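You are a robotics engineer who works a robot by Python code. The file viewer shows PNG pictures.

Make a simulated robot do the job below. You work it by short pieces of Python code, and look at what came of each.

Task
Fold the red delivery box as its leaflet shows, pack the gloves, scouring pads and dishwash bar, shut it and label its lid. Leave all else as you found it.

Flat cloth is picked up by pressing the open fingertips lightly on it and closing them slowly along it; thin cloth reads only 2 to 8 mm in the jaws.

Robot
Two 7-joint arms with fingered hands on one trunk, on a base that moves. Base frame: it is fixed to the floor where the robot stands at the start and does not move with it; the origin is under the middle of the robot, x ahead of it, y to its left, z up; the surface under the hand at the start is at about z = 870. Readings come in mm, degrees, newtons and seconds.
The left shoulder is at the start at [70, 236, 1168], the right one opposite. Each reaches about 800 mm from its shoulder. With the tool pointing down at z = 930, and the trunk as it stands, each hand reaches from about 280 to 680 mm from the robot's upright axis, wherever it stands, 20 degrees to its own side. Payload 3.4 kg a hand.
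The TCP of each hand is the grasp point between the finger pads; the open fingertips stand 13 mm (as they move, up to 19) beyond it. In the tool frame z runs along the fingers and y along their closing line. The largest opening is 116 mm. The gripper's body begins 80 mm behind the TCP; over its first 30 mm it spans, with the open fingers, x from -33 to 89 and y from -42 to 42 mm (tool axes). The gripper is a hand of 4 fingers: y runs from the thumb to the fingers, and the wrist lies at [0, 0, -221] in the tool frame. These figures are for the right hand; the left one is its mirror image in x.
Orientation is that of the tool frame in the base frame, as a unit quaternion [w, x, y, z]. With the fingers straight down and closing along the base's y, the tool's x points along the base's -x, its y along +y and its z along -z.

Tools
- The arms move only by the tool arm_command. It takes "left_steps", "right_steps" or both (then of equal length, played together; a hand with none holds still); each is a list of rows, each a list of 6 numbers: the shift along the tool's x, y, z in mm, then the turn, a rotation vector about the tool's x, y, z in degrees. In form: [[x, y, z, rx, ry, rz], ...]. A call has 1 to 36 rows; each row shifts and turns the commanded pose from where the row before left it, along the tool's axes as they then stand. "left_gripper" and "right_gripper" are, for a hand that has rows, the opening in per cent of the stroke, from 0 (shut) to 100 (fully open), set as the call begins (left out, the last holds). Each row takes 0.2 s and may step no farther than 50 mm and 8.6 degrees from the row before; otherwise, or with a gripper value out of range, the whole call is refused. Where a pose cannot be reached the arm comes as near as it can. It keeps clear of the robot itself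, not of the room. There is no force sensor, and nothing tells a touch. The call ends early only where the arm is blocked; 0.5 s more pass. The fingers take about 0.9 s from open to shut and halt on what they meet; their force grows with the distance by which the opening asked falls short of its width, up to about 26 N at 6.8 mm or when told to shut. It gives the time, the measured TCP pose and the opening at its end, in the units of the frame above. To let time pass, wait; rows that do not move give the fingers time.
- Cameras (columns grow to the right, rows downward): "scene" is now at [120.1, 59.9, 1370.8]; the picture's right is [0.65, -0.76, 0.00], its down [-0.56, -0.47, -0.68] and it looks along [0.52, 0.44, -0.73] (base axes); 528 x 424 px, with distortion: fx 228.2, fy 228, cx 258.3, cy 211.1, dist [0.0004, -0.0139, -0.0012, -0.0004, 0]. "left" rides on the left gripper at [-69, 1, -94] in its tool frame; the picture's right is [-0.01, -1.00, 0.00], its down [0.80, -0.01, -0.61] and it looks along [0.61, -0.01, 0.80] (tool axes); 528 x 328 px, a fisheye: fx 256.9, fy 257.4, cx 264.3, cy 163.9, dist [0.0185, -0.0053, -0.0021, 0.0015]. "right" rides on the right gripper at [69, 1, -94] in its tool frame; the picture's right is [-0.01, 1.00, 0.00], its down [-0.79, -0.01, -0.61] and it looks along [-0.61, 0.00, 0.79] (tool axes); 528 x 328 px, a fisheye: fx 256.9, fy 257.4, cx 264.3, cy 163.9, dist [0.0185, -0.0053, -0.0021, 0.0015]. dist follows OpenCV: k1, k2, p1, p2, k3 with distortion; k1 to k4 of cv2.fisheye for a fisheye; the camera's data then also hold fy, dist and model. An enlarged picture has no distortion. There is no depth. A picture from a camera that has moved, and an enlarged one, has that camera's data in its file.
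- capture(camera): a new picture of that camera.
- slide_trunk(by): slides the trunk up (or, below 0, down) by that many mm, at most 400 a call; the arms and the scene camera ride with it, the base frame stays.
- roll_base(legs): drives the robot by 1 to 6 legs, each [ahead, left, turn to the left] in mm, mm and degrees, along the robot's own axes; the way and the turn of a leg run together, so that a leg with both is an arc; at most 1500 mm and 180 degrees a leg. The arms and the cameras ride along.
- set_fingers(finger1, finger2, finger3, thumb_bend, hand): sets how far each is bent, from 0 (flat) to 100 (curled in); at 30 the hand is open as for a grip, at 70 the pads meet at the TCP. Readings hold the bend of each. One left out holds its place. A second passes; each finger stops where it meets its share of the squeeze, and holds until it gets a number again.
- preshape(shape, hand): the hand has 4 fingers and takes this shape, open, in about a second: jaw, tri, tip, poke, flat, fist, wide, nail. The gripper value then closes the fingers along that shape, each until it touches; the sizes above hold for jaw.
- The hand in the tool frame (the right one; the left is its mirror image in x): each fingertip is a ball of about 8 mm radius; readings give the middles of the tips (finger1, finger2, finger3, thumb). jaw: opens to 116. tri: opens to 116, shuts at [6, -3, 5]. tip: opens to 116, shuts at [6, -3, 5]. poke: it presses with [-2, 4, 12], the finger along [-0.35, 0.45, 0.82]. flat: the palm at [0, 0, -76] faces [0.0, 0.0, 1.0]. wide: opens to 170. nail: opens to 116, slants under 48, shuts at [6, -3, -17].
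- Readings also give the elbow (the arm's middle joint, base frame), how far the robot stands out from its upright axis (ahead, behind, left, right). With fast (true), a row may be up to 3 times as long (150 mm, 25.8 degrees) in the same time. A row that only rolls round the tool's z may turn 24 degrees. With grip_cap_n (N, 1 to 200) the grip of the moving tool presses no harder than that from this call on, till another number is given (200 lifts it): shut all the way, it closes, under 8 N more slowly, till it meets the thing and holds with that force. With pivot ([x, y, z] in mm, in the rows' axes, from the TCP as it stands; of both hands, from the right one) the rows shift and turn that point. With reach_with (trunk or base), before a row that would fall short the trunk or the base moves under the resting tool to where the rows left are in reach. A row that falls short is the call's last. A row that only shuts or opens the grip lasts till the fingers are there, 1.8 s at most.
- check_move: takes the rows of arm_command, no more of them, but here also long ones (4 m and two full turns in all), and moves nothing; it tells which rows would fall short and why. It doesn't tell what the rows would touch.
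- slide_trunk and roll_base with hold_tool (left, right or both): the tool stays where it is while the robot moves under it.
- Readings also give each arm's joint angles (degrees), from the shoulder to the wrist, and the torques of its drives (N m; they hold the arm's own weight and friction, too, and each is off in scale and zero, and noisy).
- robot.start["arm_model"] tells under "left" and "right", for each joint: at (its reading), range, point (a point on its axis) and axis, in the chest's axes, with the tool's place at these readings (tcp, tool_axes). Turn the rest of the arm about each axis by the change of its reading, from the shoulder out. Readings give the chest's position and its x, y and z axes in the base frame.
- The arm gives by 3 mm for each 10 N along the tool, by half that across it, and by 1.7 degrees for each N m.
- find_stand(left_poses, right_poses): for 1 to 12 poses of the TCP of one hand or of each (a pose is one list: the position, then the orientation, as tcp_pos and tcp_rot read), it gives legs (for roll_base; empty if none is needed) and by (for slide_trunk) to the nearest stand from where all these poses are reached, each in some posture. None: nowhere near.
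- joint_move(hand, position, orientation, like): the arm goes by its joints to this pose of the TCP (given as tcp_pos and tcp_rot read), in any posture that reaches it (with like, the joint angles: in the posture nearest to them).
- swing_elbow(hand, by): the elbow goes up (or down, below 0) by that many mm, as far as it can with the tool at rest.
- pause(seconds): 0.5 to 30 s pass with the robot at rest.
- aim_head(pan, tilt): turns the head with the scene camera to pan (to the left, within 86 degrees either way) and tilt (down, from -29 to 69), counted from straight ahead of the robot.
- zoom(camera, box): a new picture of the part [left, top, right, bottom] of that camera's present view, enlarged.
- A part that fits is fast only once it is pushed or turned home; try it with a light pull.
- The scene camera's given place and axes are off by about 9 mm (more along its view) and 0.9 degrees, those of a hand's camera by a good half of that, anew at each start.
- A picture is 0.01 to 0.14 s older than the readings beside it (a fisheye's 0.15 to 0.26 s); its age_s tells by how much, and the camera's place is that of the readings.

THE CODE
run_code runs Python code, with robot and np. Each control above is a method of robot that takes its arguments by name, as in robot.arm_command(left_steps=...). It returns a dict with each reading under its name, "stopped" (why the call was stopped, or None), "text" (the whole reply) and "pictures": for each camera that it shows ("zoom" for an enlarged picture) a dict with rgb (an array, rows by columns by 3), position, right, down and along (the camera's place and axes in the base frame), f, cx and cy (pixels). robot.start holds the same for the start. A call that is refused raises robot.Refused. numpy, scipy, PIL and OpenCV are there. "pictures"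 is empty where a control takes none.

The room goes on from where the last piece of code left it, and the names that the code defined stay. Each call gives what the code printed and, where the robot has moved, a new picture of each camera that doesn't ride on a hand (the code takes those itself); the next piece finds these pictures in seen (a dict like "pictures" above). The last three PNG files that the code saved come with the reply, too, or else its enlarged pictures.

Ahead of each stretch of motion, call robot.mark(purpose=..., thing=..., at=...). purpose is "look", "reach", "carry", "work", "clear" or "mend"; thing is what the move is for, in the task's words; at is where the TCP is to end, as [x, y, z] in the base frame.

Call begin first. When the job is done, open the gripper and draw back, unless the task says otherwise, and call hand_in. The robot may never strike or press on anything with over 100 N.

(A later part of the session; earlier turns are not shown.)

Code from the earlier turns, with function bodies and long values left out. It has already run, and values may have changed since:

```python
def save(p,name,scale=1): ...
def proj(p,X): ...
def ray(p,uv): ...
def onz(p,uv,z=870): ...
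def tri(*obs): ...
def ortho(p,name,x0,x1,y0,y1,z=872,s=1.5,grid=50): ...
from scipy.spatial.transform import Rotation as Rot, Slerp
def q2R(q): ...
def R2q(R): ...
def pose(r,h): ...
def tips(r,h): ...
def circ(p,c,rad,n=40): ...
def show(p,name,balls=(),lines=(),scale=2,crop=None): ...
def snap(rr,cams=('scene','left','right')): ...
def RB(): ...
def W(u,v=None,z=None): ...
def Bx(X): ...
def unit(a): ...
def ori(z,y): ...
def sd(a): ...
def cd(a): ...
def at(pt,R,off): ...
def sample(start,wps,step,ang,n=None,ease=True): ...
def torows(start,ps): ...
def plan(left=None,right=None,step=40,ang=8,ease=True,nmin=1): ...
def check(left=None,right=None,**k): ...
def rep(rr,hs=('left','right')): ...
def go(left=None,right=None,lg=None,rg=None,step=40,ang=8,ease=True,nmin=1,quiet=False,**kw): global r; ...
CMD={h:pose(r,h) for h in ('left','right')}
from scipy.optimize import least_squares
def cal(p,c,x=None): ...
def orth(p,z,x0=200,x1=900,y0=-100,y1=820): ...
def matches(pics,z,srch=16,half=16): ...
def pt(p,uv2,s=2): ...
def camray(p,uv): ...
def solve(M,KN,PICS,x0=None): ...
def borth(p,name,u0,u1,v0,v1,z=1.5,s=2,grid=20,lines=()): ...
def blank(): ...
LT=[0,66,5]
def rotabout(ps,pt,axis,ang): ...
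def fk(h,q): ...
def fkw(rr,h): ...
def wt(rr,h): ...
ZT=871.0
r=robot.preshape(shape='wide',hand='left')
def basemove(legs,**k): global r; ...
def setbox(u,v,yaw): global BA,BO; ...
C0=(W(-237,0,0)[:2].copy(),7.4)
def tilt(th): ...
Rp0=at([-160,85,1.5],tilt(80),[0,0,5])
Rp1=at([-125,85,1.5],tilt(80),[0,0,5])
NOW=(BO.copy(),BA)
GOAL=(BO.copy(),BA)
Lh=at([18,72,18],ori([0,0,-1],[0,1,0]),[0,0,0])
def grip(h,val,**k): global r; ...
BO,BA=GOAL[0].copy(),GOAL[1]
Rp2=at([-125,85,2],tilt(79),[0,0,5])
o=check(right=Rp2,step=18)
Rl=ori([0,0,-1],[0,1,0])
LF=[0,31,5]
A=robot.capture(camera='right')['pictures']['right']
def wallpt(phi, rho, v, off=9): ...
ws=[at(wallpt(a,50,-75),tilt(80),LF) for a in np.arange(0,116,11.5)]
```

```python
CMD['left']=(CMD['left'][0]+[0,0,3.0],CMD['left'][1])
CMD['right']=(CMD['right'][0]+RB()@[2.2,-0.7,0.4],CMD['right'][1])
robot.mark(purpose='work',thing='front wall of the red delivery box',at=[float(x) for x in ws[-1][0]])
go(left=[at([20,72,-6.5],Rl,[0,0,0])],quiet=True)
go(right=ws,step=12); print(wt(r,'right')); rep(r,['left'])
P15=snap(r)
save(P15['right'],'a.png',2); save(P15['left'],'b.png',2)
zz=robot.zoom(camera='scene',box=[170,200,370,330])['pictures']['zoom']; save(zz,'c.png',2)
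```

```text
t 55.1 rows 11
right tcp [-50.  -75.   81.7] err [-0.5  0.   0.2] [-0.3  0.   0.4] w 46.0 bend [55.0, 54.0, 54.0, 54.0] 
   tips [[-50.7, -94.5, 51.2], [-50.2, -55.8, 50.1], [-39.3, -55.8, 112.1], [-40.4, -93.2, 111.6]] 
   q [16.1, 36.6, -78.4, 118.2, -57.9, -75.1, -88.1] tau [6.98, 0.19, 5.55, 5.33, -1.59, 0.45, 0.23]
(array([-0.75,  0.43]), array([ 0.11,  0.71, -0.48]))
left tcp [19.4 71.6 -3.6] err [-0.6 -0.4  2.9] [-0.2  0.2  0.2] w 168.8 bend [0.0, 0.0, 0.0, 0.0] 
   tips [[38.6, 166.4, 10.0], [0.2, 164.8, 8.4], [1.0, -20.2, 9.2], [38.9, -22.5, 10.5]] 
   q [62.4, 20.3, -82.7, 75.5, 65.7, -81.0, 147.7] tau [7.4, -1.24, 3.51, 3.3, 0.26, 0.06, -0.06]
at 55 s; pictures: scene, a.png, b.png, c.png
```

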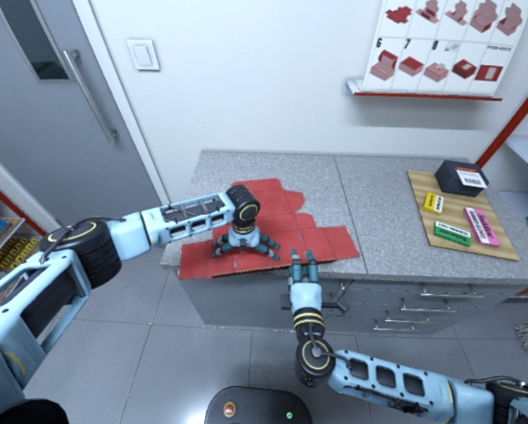

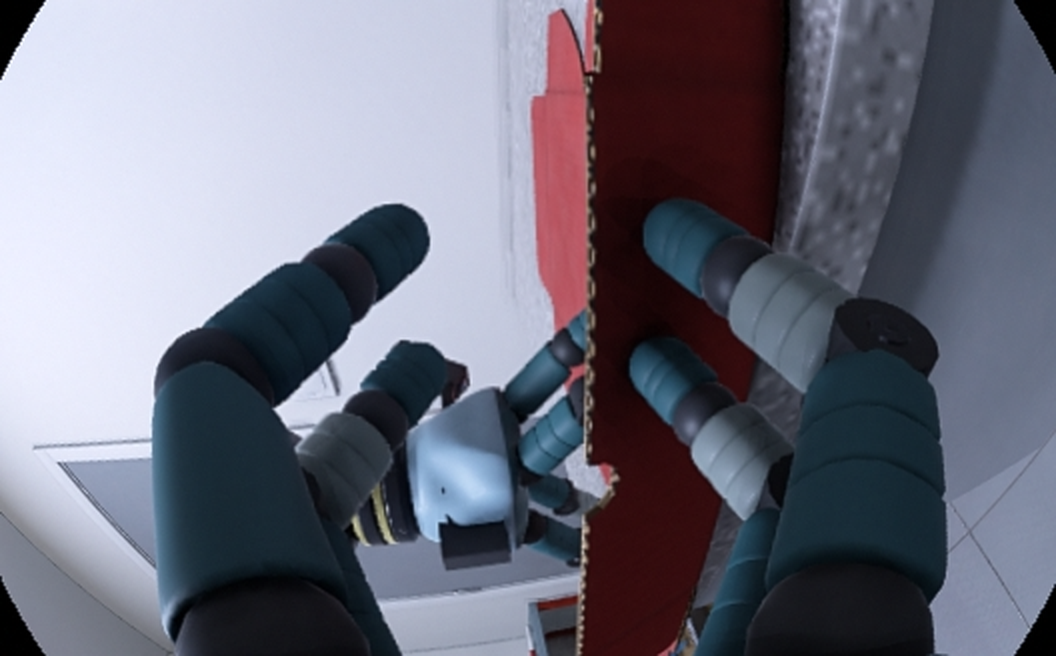

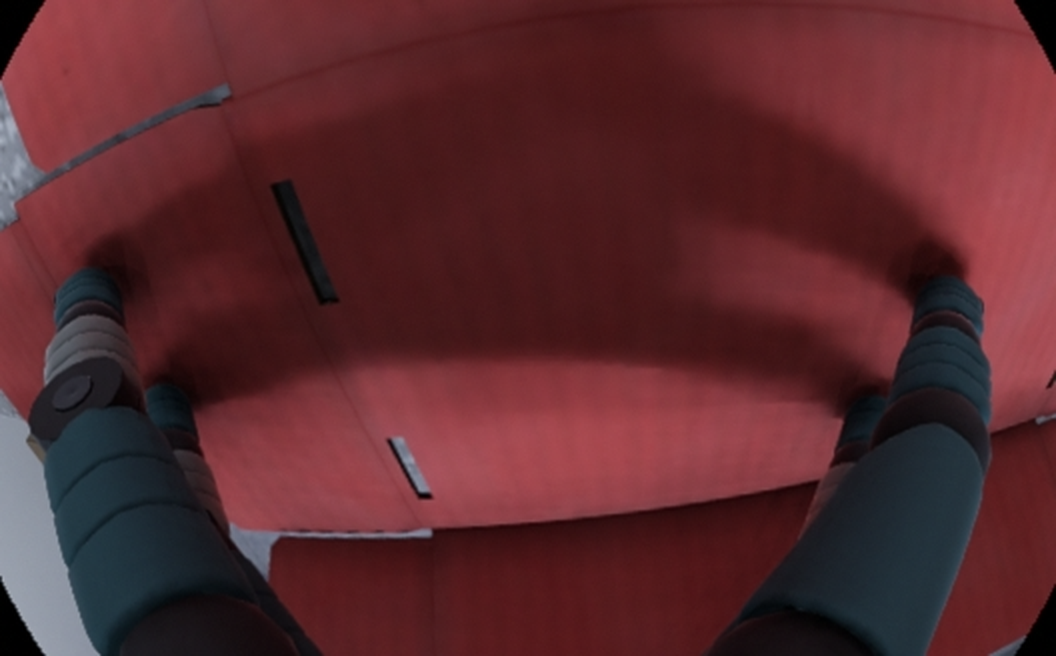

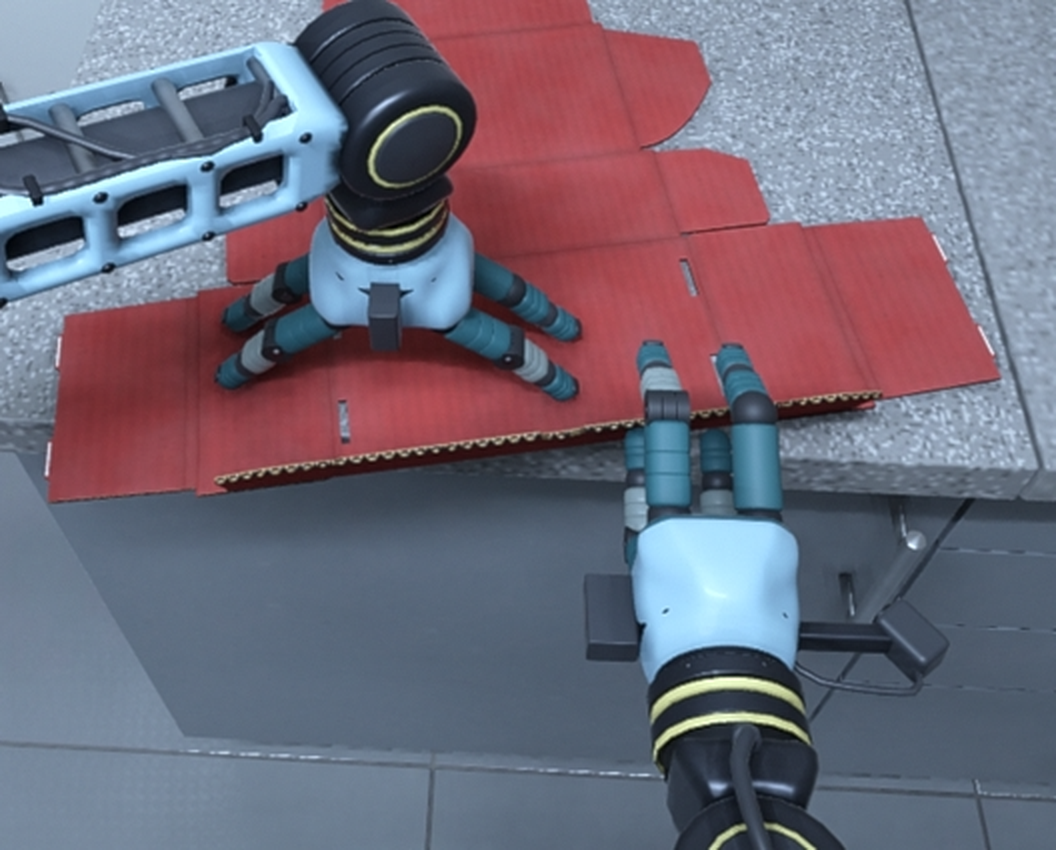

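```python
PAN={}
def addp(n,par,pt,ax,poly): PAN[n]=dict(par=par,pt=np.array([pt[0],pt[1],0.]),ax=np.array([ax[0],ax[1],0.]),poly=poly)
addp('base',None,(0,0),(0,0),[(-63,-113),(-63,113),(63,113),(63,-113)])
addp('F','base',(-63,0),(0,1),[(-63,110),(-135,110),(-135,11),(-126,6),(-126,-6),(-135,-11),(-135,-110),(-63,-110)])
addp('B','base',(63,0),(0,-1),[(63,110),(135,110),(135,-110),(63,-110)])
addp('lid','B',(135,0),(0,-1),[(135,102),(259,102),(259,-102),(135,-102)])
addp('tuck','lid',(259,0),(0,-1),[(259,96.5),(305,96.5),(319,91),(324.5,77),(324.5,-77),(319,-91),(305,-96.5),(259,-96.5)])
for sg,s in ((1,'L'),(-1,'R')):
    addp('eF'+s,'F',(0,110*sg),(sg,0),[(-66,110*sg),(-66,165*sg),(-70,169*sg),(-118,169*sg),(-131,143*sg),(-133,110*sg)])
    addp('eB'+s,'B',(0,110*sg),(sg,0),[(66,110*sg),(66,165*sg),(70,169*sg),(118,169*sg),(131,143*sg),(133,110*sg)])
    addp('o'+s,'base',(0,113*sg),(sg,0),[(-64,113*sg),(-64,185.5*sg),(64,185.5*sg),(64,113*sg)])
    addp('s'+s,'o'+s,(0,185.5*sg),(sg,0),[(-60,185.5*sg),(-60,192*sg),(60,192*sg),(60,185.5*sg)])
    addp('i'+s,'s'+s,(0,192*sg),(sg,0),[(-60,192*sg),(-58,263*sg),(-45,263*sg),(-43,266*sg),(-23,266*sg),(-21,263*sg),(21,263*sg),(23,266*sg),(43,266*sg),(45,263*sg),(58,263*sg),(60,192*sg)])
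    addp('f'+s,'lid',(0,102*sg),(sg,0),[(137,102*sg),(140,118*sg),(157,141*sg),(190,164*sg),(229,164*sg),(250,102*sg)])
ST={n:0. for n in PAN}; ST.update(u=0.,v=0.,yaw=0.,z=0.,pitch=0.,roll=0.)
def xf(n,S):
    if n=='base':
        R=Rot.from_euler('ZYX',[S['yaw'],S['pitch'],S['roll']],degrees=True).as_matrix(); return R,np.array([S['u'],S['v'],S['z']+1.2])
    p=PAN[n]; R,t=xf(p['par'],S); Q=Rot.from_rotvec(p['ax']*np.radians(S[n])).as_matrix()
    return R@Q,t+R@(p['pt']-Q@p['pt'])
def PB(n,u,v,w=0,S=None):
    R,t=xf(n,ST if S is None else S); return R@np.array([u,v,w],float)+t
def wire(S=None,only=None):
    L=[[W(PB(n,*q,S=S)) for q in p['poly']+p['poly'][:1]] for n,p in PAN.items() if only is None or n in only]
    if only is None or 'base' in only:
      for sg in (1,-1):
        for k in (1,-1): L.append([W(PB('base',*q,S=S)) for q in [(20*k,104*sg),(46*k,104*sg),(46*k,108.5*sg),(20*k,108.5*sg),(20*k,104*sg)]])
    return L
def fit(obs,free,apply=True):
    # obs: (calibrated picture, (x,y) in the shown image, scale, panel, u, v)
    def f(x):
        S=dict(ST); S.update(zip(free,x)); res=[]
        for p,uv,sc,n,u,v in obs:
            X=W(PB(n,u,v,S=S)); d=ray(p,pt(None,uv,sc)); res+=list(np.cross(X-p['position'],d))
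        return np.array(res+list((x-x0)*0.003))
    x0=np.array([ST[k] for k in free]); s=least_squares(f,x0,loss='soft_l1',f_scale=2)
    print({k:round(float(a),1) for k,a in zip(free,s.x)},'res',np.linalg.norm(s.fun[:3*len(obs)].reshape(-1,3),axis=1).round(1))
    if apply: ST.update(zip(free,s.x))
def rebase():
    setbox(ST['u'],ST['v'],ST['yaw']); ST.update(u=0.,v=0.,yaw=0.)
    e=Bx([C0[0][0],C0[0][1],ZT]); a=np.radians(C0[1]-BA)
    print('box',BO.round(1),round(BA,1),'counter edge u at v=-230,0,230:',[round(float(e[0]-(v-e[1])*np.tan(a)),1) for v in (-230,0,230)])
zc=cal(zz,'scene'); ST['F']=70
fit([(zc,(50,500),2,'iL',-58,263),(zc,(66,316),2,'iL',58,263),(zc,(999,378),2,'iR',-58,-263),(zc,(920,217),2,'iR',58,-263),(zc,(690,277),2,'base',33,-106),(zc,(343,421),2,'base',-33,106),(zc,(696,40),2,'fR',229,-164),(zc,(217,484),2,'eFL',-118,169),(zc,(880,395),2,'eFR',-118,-169),(cal(P15['right'],'right'),(592,73),2,'F',-135,-110),(cal(P15['right'],'right'),(613,485),2,'F',-125,0)],['u','v','yaw','F'])
show(zc,'a.png',lines=wire()); show(cal(P15['right'],'right'),'b.png',lines=wire())
```

```text
{'u': 31.1, 'v': 0.9, 'yaw': 10.6, 'F': 66.4} res [0.5 0.6 0.1 0.3 1.4 1.2 2.3 0.6 1.  0.5 2. ]
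at 55 s; pictures: a.png, b.png
```

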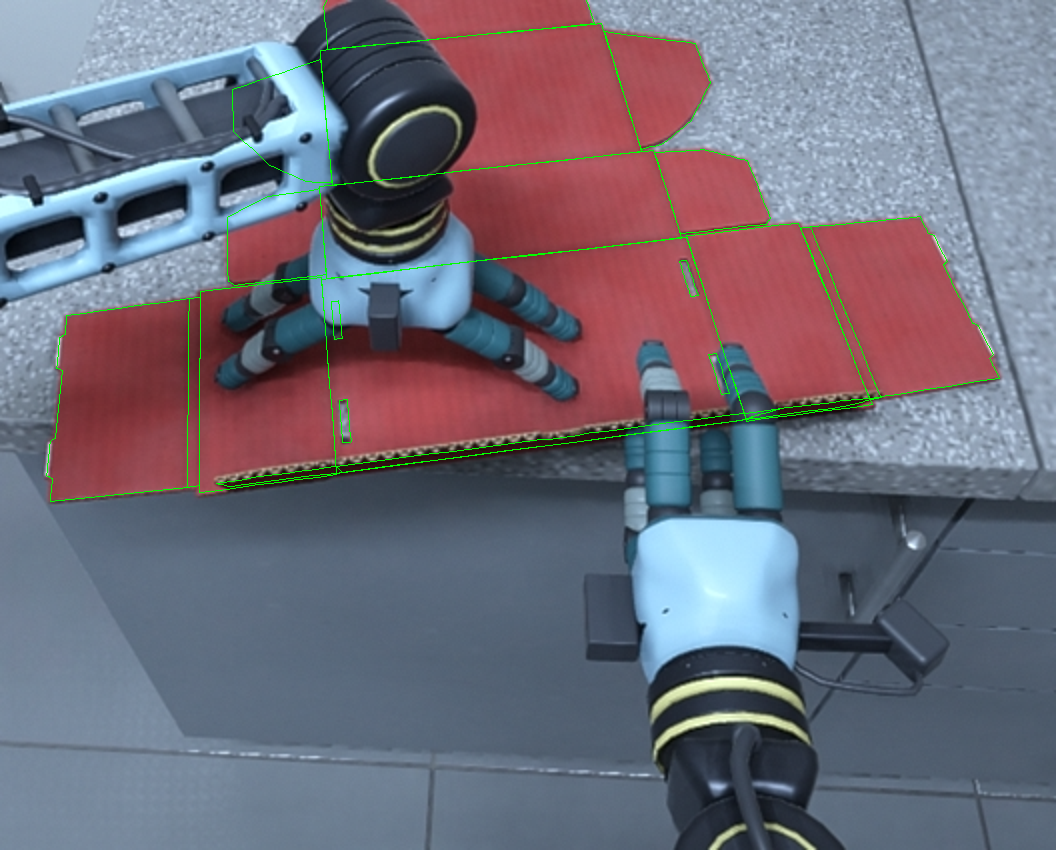

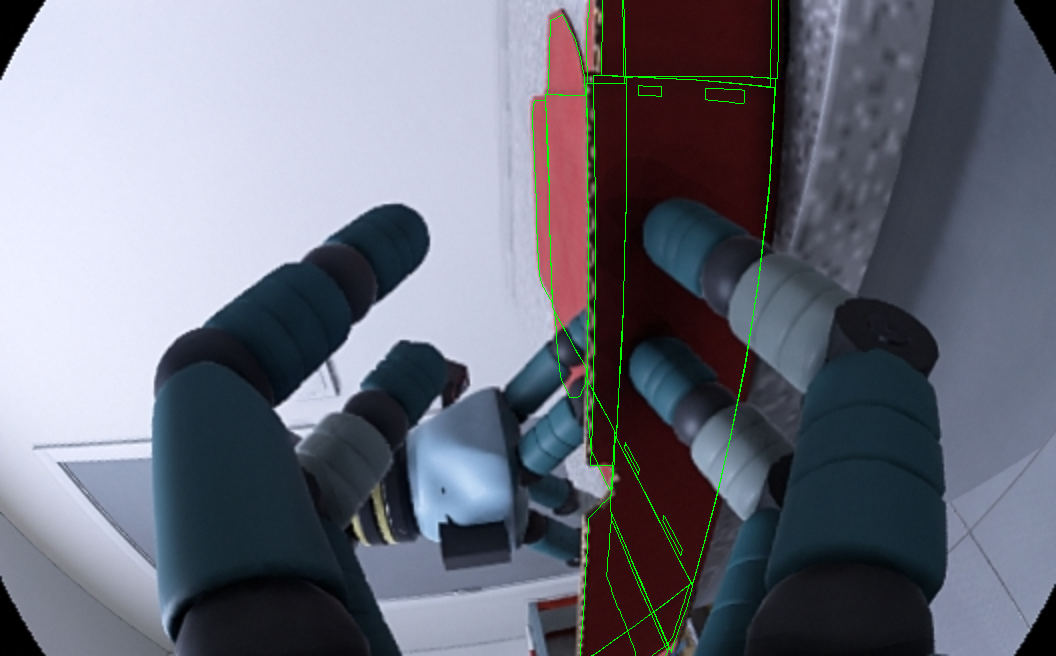

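```python
rebase()
print(Bx(tips(r,'right')).round(1))
robot.mark(purpose='mend',thing='front wall of the red delivery box',at=[float(x) for x in W(-140,0,45)])
go(right=[at([-122,-60,28],tilt(80),LF),at([-140,-25,22],tilt(80),LF)],step=16)
P16=snap(r)
zz=robot.zoom(camera='scene',box=[170,200,370,330])['pictures']['zoom']; zc=cal(zz,'scene')
ST['F']=45
show(zc,'a.png',lines=wire()); show(cal(P16['right'],'right'),'b.png',lines=wire(only=['F','eFR','eFL']))
```

```text
box [317.2 443.7] 18.3 counter edge u at v=-230,0,230: [-105.5, -61.2, -16.8]
[[-97.9 -78.7  51.2]
 [-90.3 -40.8  50.1]
 [-79.6 -42.8 112.1]
 [-87.6 -79.3 111.6]]
t 57.0 rows 6
right tcp [-138.8  -24.9   52.4] err [ 0.8  0.1 -1. ] [-0.3  0.1  0.1] w 46.2 bend [54.0, 54.0, 54.0, 54.0] 
   tips [[-139.5, -44.4, 21.9], [-140.0, -5.6, 20.7], [-127.9, -5.9, 82.8], [-129.2, -43.2, 82.3]] 
   q [13.7, 40.0, -85.8, 117.7, -66.6, -69.3, -82.4] tau [3.77, 1.56, 3.98, 4.56, -0.86, -0.03, 0.06]
at 57 s; pictures: scene, a.png, b.png
```

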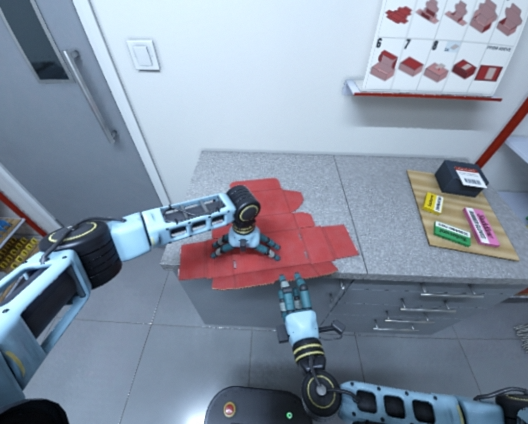

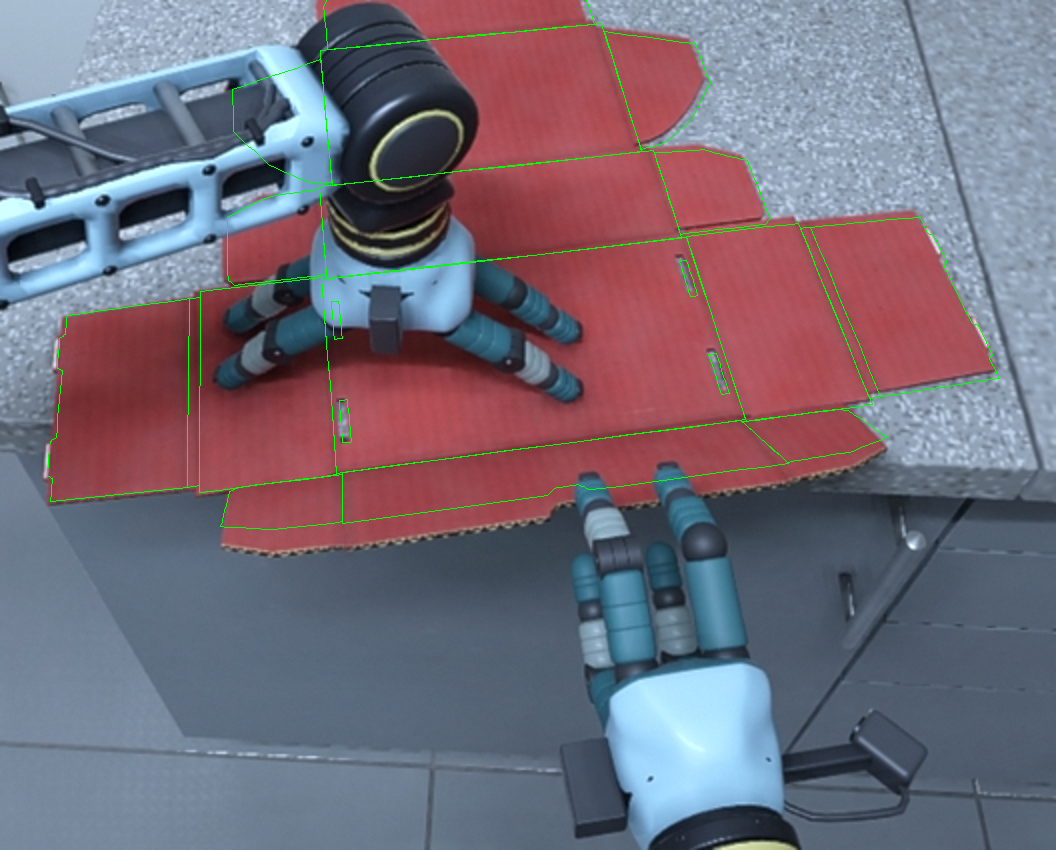

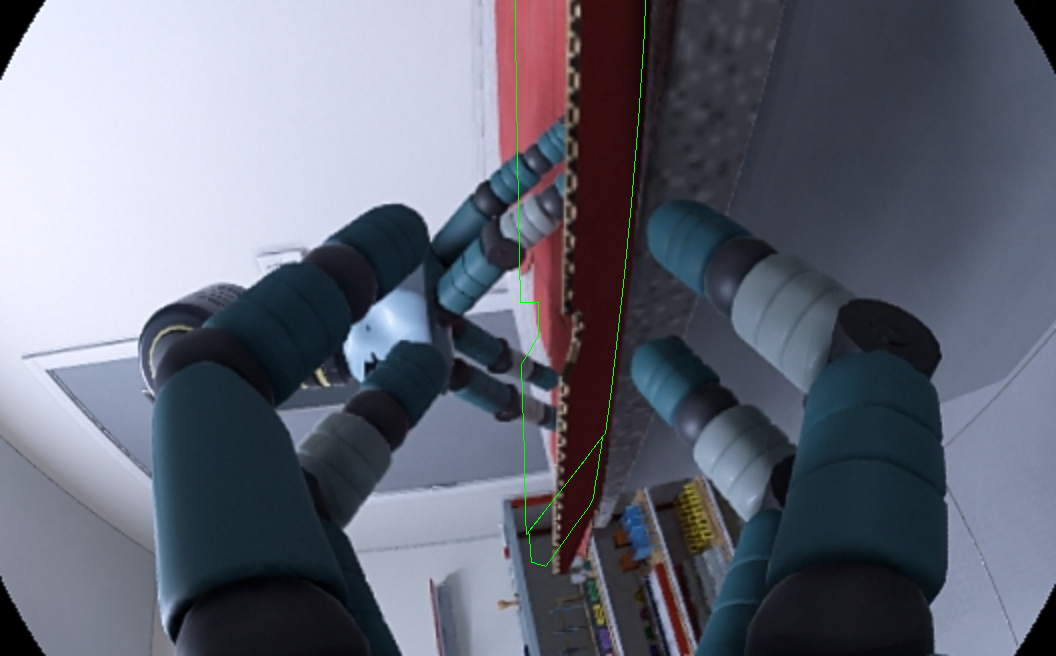

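```python
pr=cal(P16['right'],'right')
fit([(zc,(50,504),2,'iL',-58,263),(zc,(63,318),2,'iL',58,263),(zc,(996,371),2,'iR',-58,-263),(zc,(917,211),2,'iR',58,-263),(zc,(686,274),2,'base',33,-106),(zc,(341,422),2,'base',-33,106),(zc,(690,38),2,'fR',229,-164),(zc,(221,546),2,'eFL',-118,169),(zc,(885,448),2,'eFR',-118,-169),(pr,(567,316),2,'F',-135,-11),(pr,(565,374),2,'F',-135,11)],['u','v','yaw','F'])
show(zc,'a.png',lines=wire()); show(pr,'b.png',lines=wire(only=['F','eFR','eFL']))
```

```text
{'u': 1.5, 'v': 1.0, 'yaw': 0.6, 'F': 33.7} res [0.6 0.6 0.6 1.5 1.  2.  2.  1.2 1.4 1.3 0.6]
at 57 s; pictures: a.png, b.png
```

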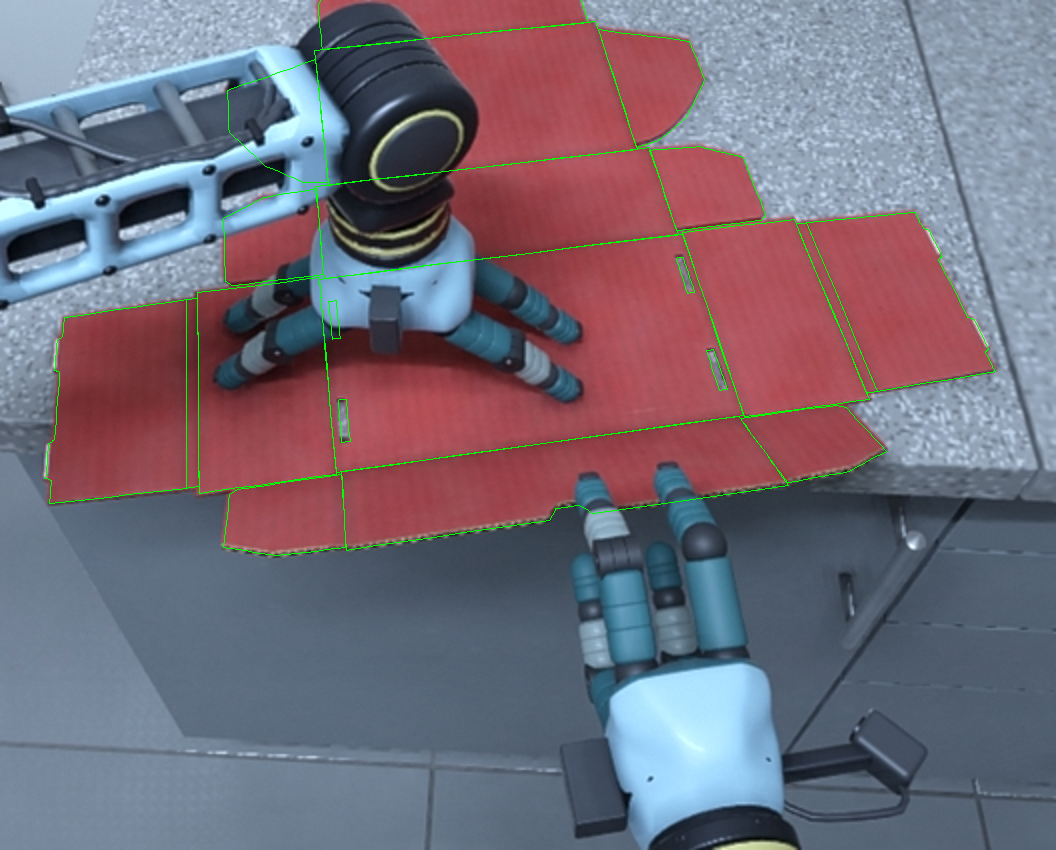

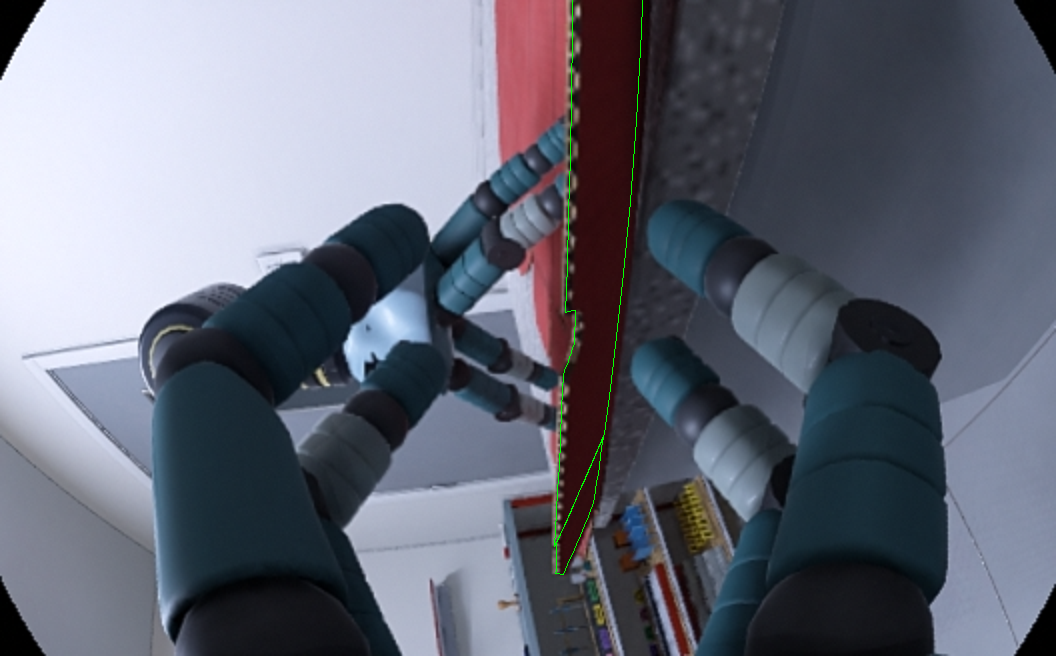

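```python
rebase()
Rl=ori([0,0,-1],[0,1,0])
robot.mark(purpose='work',thing='front wall of the red delivery box',at=[float(x) for x in W(-20,-12,80)])
go(left=[(CMD['left'][0]+[0,0,16],CMD['left'][1]),at([36,45,8],Rl,[0,0,0]),at([36,45,-13],Rl,[0,0,0])],right=[at(wallpt(27,56,-12),tilt(80),LF)],step=14)
```

```text
box [318.4 445.1] 18.9 counter edge u at v=-230,0,230: [-109.5, -62.6, -15.8]
t 59.9 rows 7
left tcp [36.7 43.2 -5.3] err [ 0.7 -1.8  7.7] [-0.4 -0.2 -0.2] w 169.6 bend [0.0, 0.0, 0.0, 0.0] 
   tips [[56.6, 138.1, 9.4], [17.9, 138.9, 9.3], [17.0, -50.2, 9.6], [55.0, -51.6, 9.6]] 
   q [63.4, 9.8, -79.9, 57.1, 65.0, -79.8, 150.1] tau [5.33, 0.2, 0.3, 0.96, -0.17, 0.29, 0.12]
right tcp [-116.6  -11.7   49. ] err [-0.   0.3 -0.8] [-0.4  0.   0.1] w 46.2 bend [54.0, 54.0, 54.0, 54.0] 
   tips [[-117.3, -31.2, 18.5], [-117.7, 7.5, 17.3], [-105.7, 7.4, 79.4], [-107.0, -29.9, 78.9]] 
   q [15.8, 35.9, -84.2, 113.4, -63.9, -66.9, -83.3] tau [4.38, 1.71, 4.11, 4.58, -0.98, -0.02, 0.14]
at 60 s; pictures: scene
```

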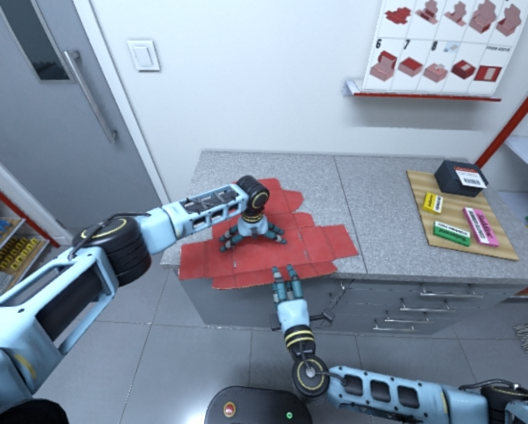

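```python
go(left=[at([36,45,-15.5],Rl,[0,0,0])],quiet=True)
ws=[at(wallpt(a,56,-12),tilt(80),LF) for a in np.linspace(35,128,9)]
go(right=ws,step=12); print(wt(r,'right')); rep(r,['left'])
P17=snap(r)
zz=robot.zoom(camera='scene',box=[170,200,370,330])['pictures']['zoom']; zc=cal(zz,'scene')
ST['F']=128
show(zc,'a.png',lines=wire()); show(cal(P17['right'],'right'),'b.png',lines=wire(only=['F','eFR','eFL']))
```

```text
t 63.4 rows 10
right tcp [-38.  -10.1  83.9] err [-2.8  1.9  1.8] [-0.3  0.1  0.2] w 45.2 bend [55.0, 55.0, 54.0, 54.0] 
   tips [[-38.1, -28.8, 53.1], [-39.5, 8.3, 53.4], [-27.2, 8.9, 114.3], [-28.4, -28.4, 113.8]] 
   q [24.8, 30.9, -78.5, 109.5, -50.8, -61.7, -89.8] tau [7.86, 1.06, 5.86, 3.69, -0.8, 0.18, 0.11]
(array([-0.03,  0.14]), array([-0.01,  0.02, -0.14]))
left tcp [36.7 44.3 -6.3] err [ 0.7 -0.7  9.2] [ 0.4 -0.5 -0.2] w 169.4 bend [0.0, 0.0, 0.0, 0.0] 
   tips [[55.5, 138.0, 7.3], [18.3, 137.9, 6.8], [17.5, -51.8, 7.3], [54.2, -51.3, 7.2]] 
   q [63.5, 9.4, -80.1, 56.6, 64.7, -80.0, 150.2] tau [3.3, -1.34, -1.18, 0.34, 0.37, 0.46, 0.12]
at 63 s; pictures: scene, a.png, b.png
```

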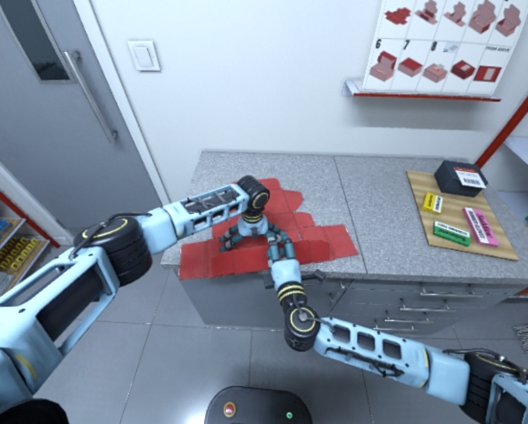

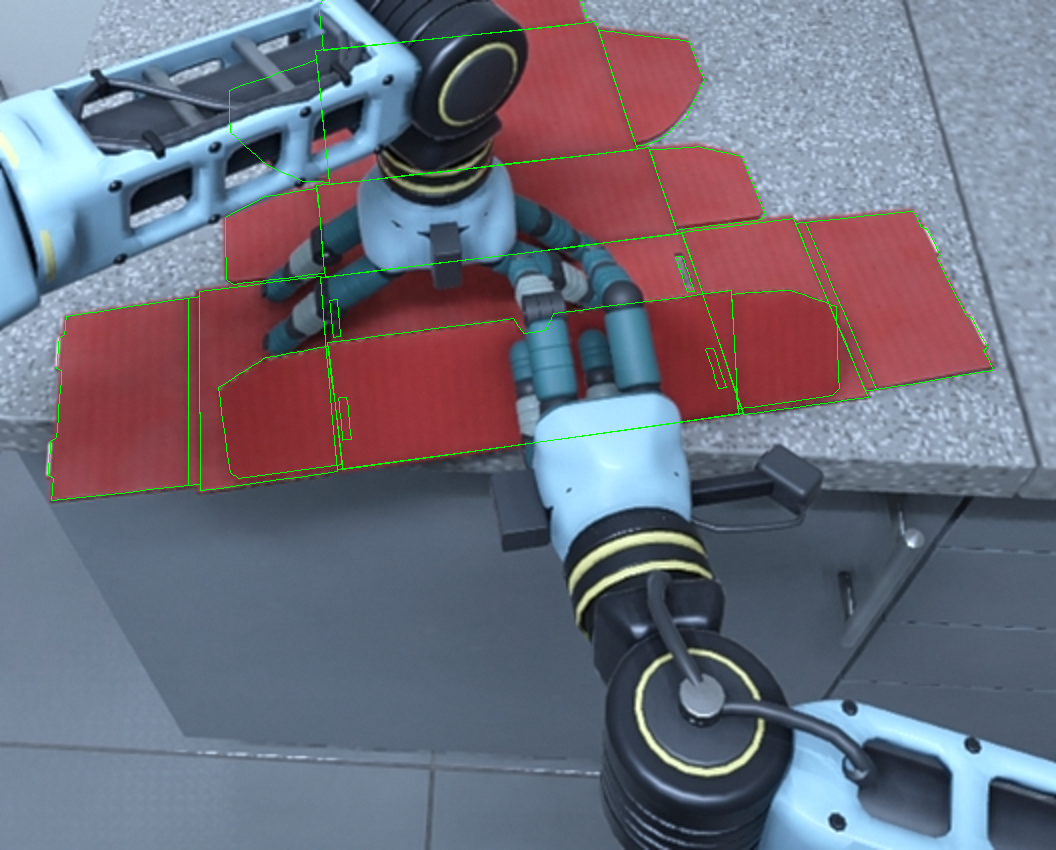

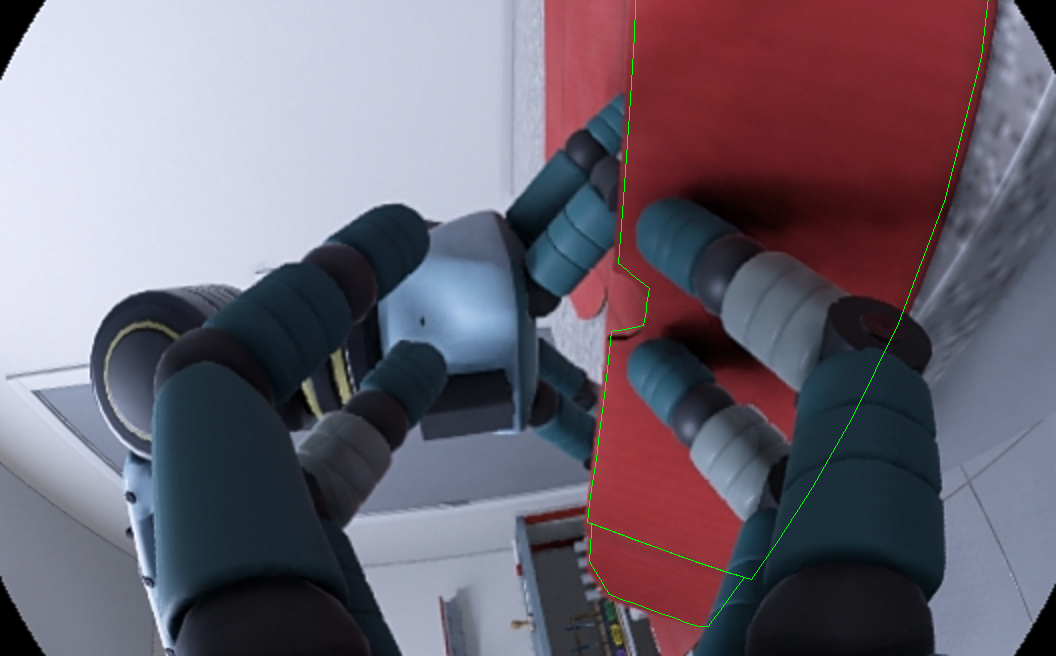

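```python
robot.mark(purpose='clear',thing='front wall of the red delivery box',at=[float(x) for x in W(-105,-25,85)])
go(right=[at([-70,-14,57],tilt(80),LF),at([-105,-25,55],tilt(80),LF)],step=20)
P18=snap(r)
zz=robot.zoom(camera='scene',box=[170,200,370,330])['pictures']['zoom']; zc=cal(zz,'scene')
ST['F']=90
show(zc,'a.png',lines=wire()); show(cal(P18['right'],'right'),'b.png',lines=wire(only=['F','eFR','eFL']))
```

```text
t 65.3 rows 5
right tcp [-104.5  -25.1   86.3] err [ 0.  -0.1 -0.1] [-0.4  0.   0.1] w 46.2 bend [54.0, 54.0, 54.0, 54.0] 
   tips [[-104.6, -44.4, 54.4], [-105.1, -5.8, 53.9], [-93.7, -6.0, 116.7], [-95.0, -43.3, 116.2]] 
   q [18.1, 39.5, -81.5, 120.8, -58.0, -66.6, -88.4] tau [4.67, 1.32, 4.55, 4.47, -0.94, 0.05, 0.1]
at 65 s; pictures: scene, a.png, b.png
```

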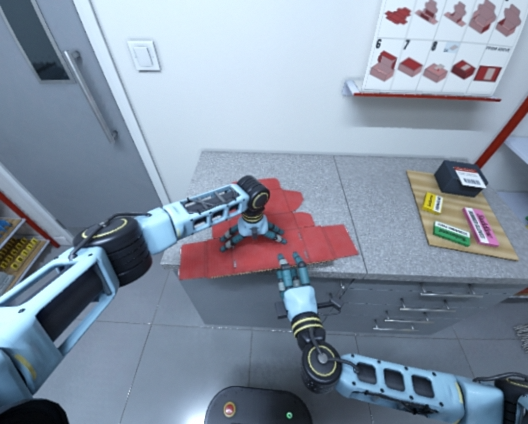

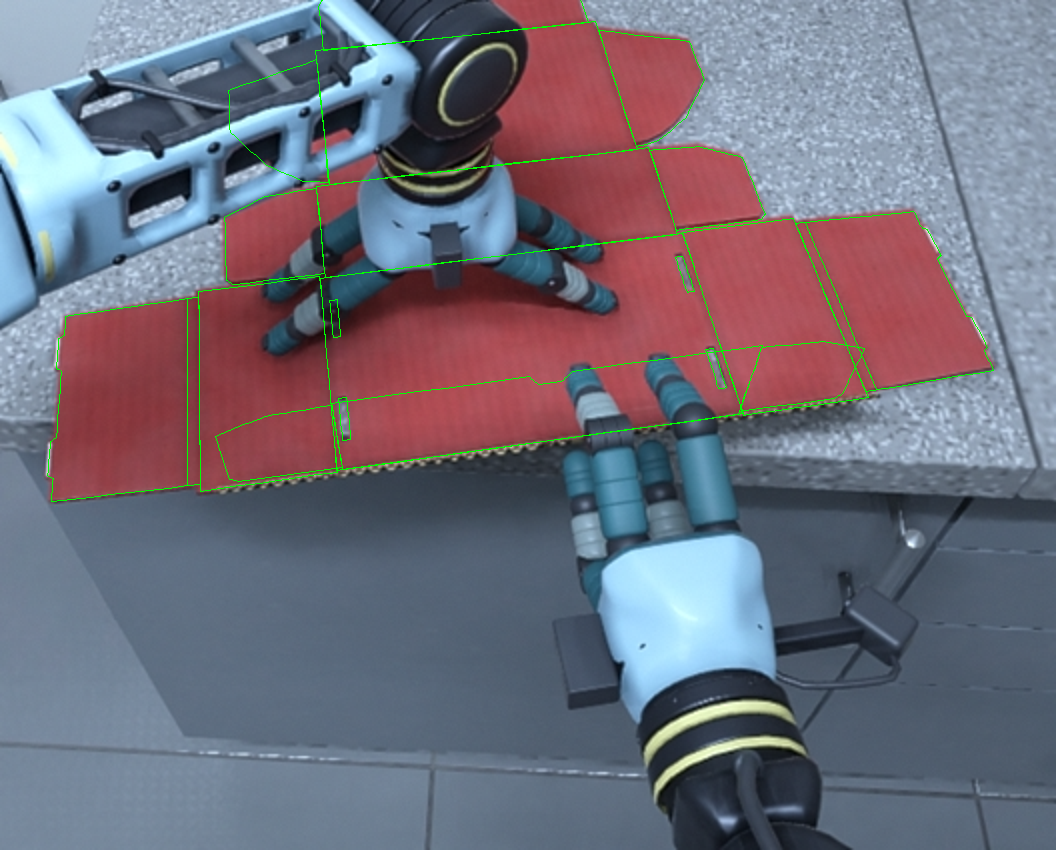

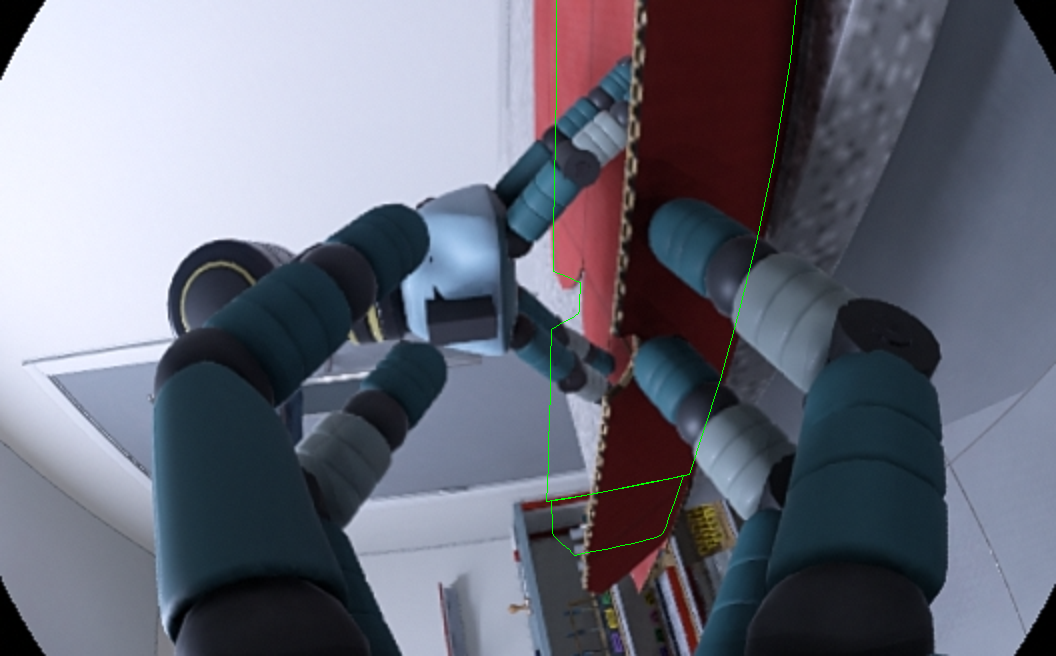

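```python
pr=cal(P18['right'],'right')
fit([(zc,(220,492),2,'eFL',-118,169),(zc,(876,396),2,'eFR',-118,-169),(pr,(616,335),2,'F',-135,-11),(pr,(606,399),2,'F',-135,11)],['F'])
z=robot.zoom(camera='right',box=[280,70,400,230])['pictures']['zoom']; save(z,'a.png',2)
R_,t_=xf('F',ST); print([(R_.T@(Bx(x)-t_)).round(1) for x in tips(r,'right')])
```

```text
{'F': 61.5} res [1.  2.  0.3 0.8]
[array([-129.6,  -44.4,  -11.2]), array([-129.4,   -5.8,  -11.9]), array([-179.1,   -6. ,   28. ]), array([-179.4,  -43.3,   26.7])]
at 65 s; pictures: a.png
```

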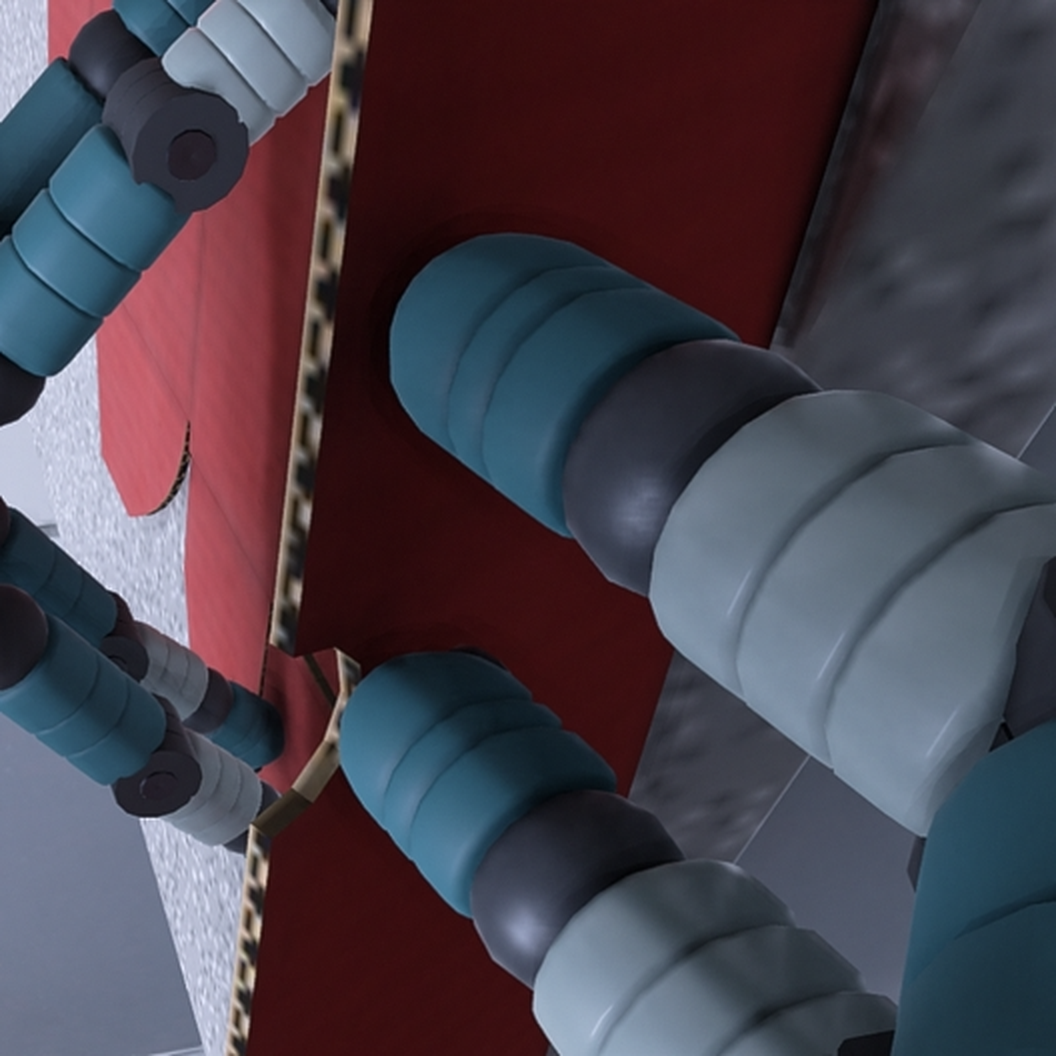

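```python
robot.mark(purpose='work',thing='front wall of the red delivery box',at=[float(x) for x in W(10,-50,75)])
go(right=[at(wallpt(54,52,-50),tilt(72),LT)],rg=100,step=15)
ws=[at(wallpt(a,rho,-50),tilt(th),LT) for a,rho,th in zip(np.linspace(66,172,10),np.linspace(55,50,10),np.linspace(72,60,10))]
o=check(right=ws,step=12)
if 'short' not in o['text']:
    go(right=ws,step=12); print(wt(r,'right')); rep(r,['left'])
    P19=snap(r)
    ST['F']=170
    show(cal(P19['left'],'left'),'a.png',lines=wire(only=['F','eFR','eFL'])); show(cal(P19['right'],'right'),'b.png',lines=wire(only=['F','eFR','eFL']))
```

```text
t 67.3 rows 3
right tcp [-85.1 -50.2 101.1] err [ 0.1 -0.2 -1. ] [-0.  -0.1  0.1] w 115.7 bend [30.0, 30.0, 30.0, 28.0] 
   tips [[-100.1, -69.0, 37.4], [-99.9, -31.7, 37.0], [-60.6, -31.3, 162.8], [-60.0, -69.3, 162.4]] 
   q [22.5, 43.8, -76.4, 127.2, -39.3, -65.4, -97.1] tau [5.94, 1.86, 5.22, 4.15, -0.84, 0.16, 0.09]
13 rows: every row is in reach
right fingertips at the last pose, as now bent (base frame): [[327.0, 376.0, 888.0], [314.0, 412.0, 888.0], [376.0, 434.0, 1002.0], [389.0, 398.0, 1002.0]]
t 70.5 rows 13
right tcp [  2.3 -48.1  89.6] err [-11.7   1.9  13.1] [-0.2  2.4  1.5] w 115.7 bend [34.0, 34.0, 30.0, 28.0] 
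   tips [[-23.5, -68.0, 35.1], [-24.1, -30.0, 35.6], [40.9, -28.1, 143.2], [42.4, -66.1, 142.7]] 
   q [37.4, 33.6, -70.4, 111.6, -4.4, -62.6, -113.8] tau [-0.07, 1.78, -1.22, -6.35, 1.86, 0.59, 0.4]
(array([2.49, 0.27]), array([-1.53, -1.95, -0.34]))
left tcp [32.9 45.  -5.9] err [-3.1  0.   9.6] [ 0.4 -0.6 -0.4] w 169.3 bend [0.0, 0.0, 0.0, 0.0] 
   tips [[51.6, 137.9, 7.0], [14.5, 138.5, 7.7], [13.4, -50.6, 6.7], [50.1, -49.9, 8.8]] 
   q [63.4, 9.1, -80.0, 55.4, 64.8, -79.8, 149.3] tau [3.63, -5.67, 0.26, 3.31, 1.59, 0.16, 0.07]
at 71 s; pictures: scene, a.png, b.png
```

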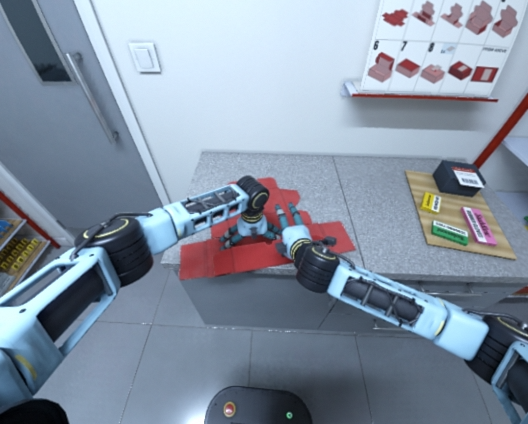

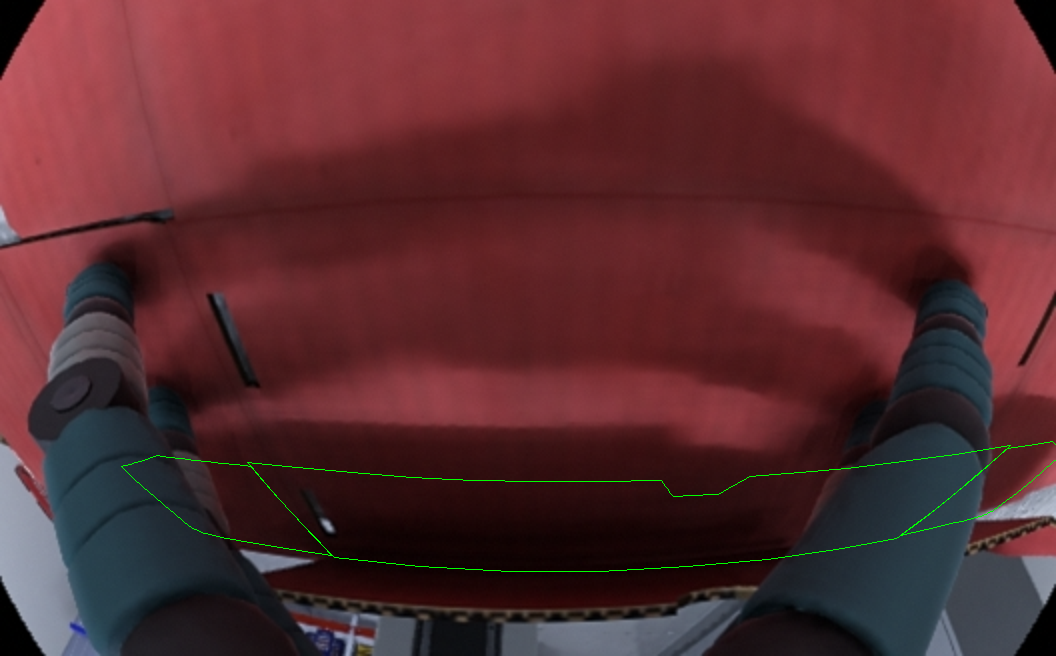

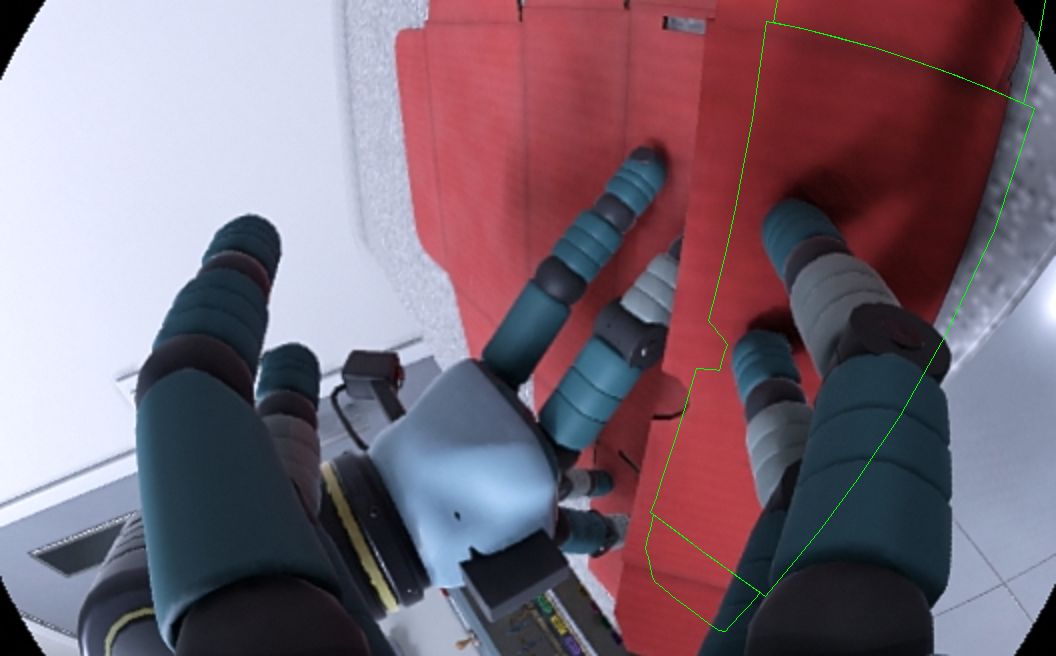

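```python
pr=cal(P19['right'],'right'); pl=cal(P19['left'],'left')
zz=robot.zoom(camera='scene',box=[170,200,370,330])['pictures']['zoom']; zc=cal(zz,'scene')
ST['F']=149
show(zc,'a.png',lines=wire())
z=robot.zoom(camera='right',box=[280,80,400,230])['pictures']['zoom']; show(cal(z,'right'),'b.png',lines=wire(only=['F','eFR','eFL']))
print(r['chest position'],r['chest axes'])
```

```text
[-200.6, 386.7, 1268.4] [[0.995, 0.0993, 0.0062], [-0.0994, 0.995, 0.0022], [-0.006, -0.0028, 1.0]]
at 71 s; pictures: a.png, b.png
```

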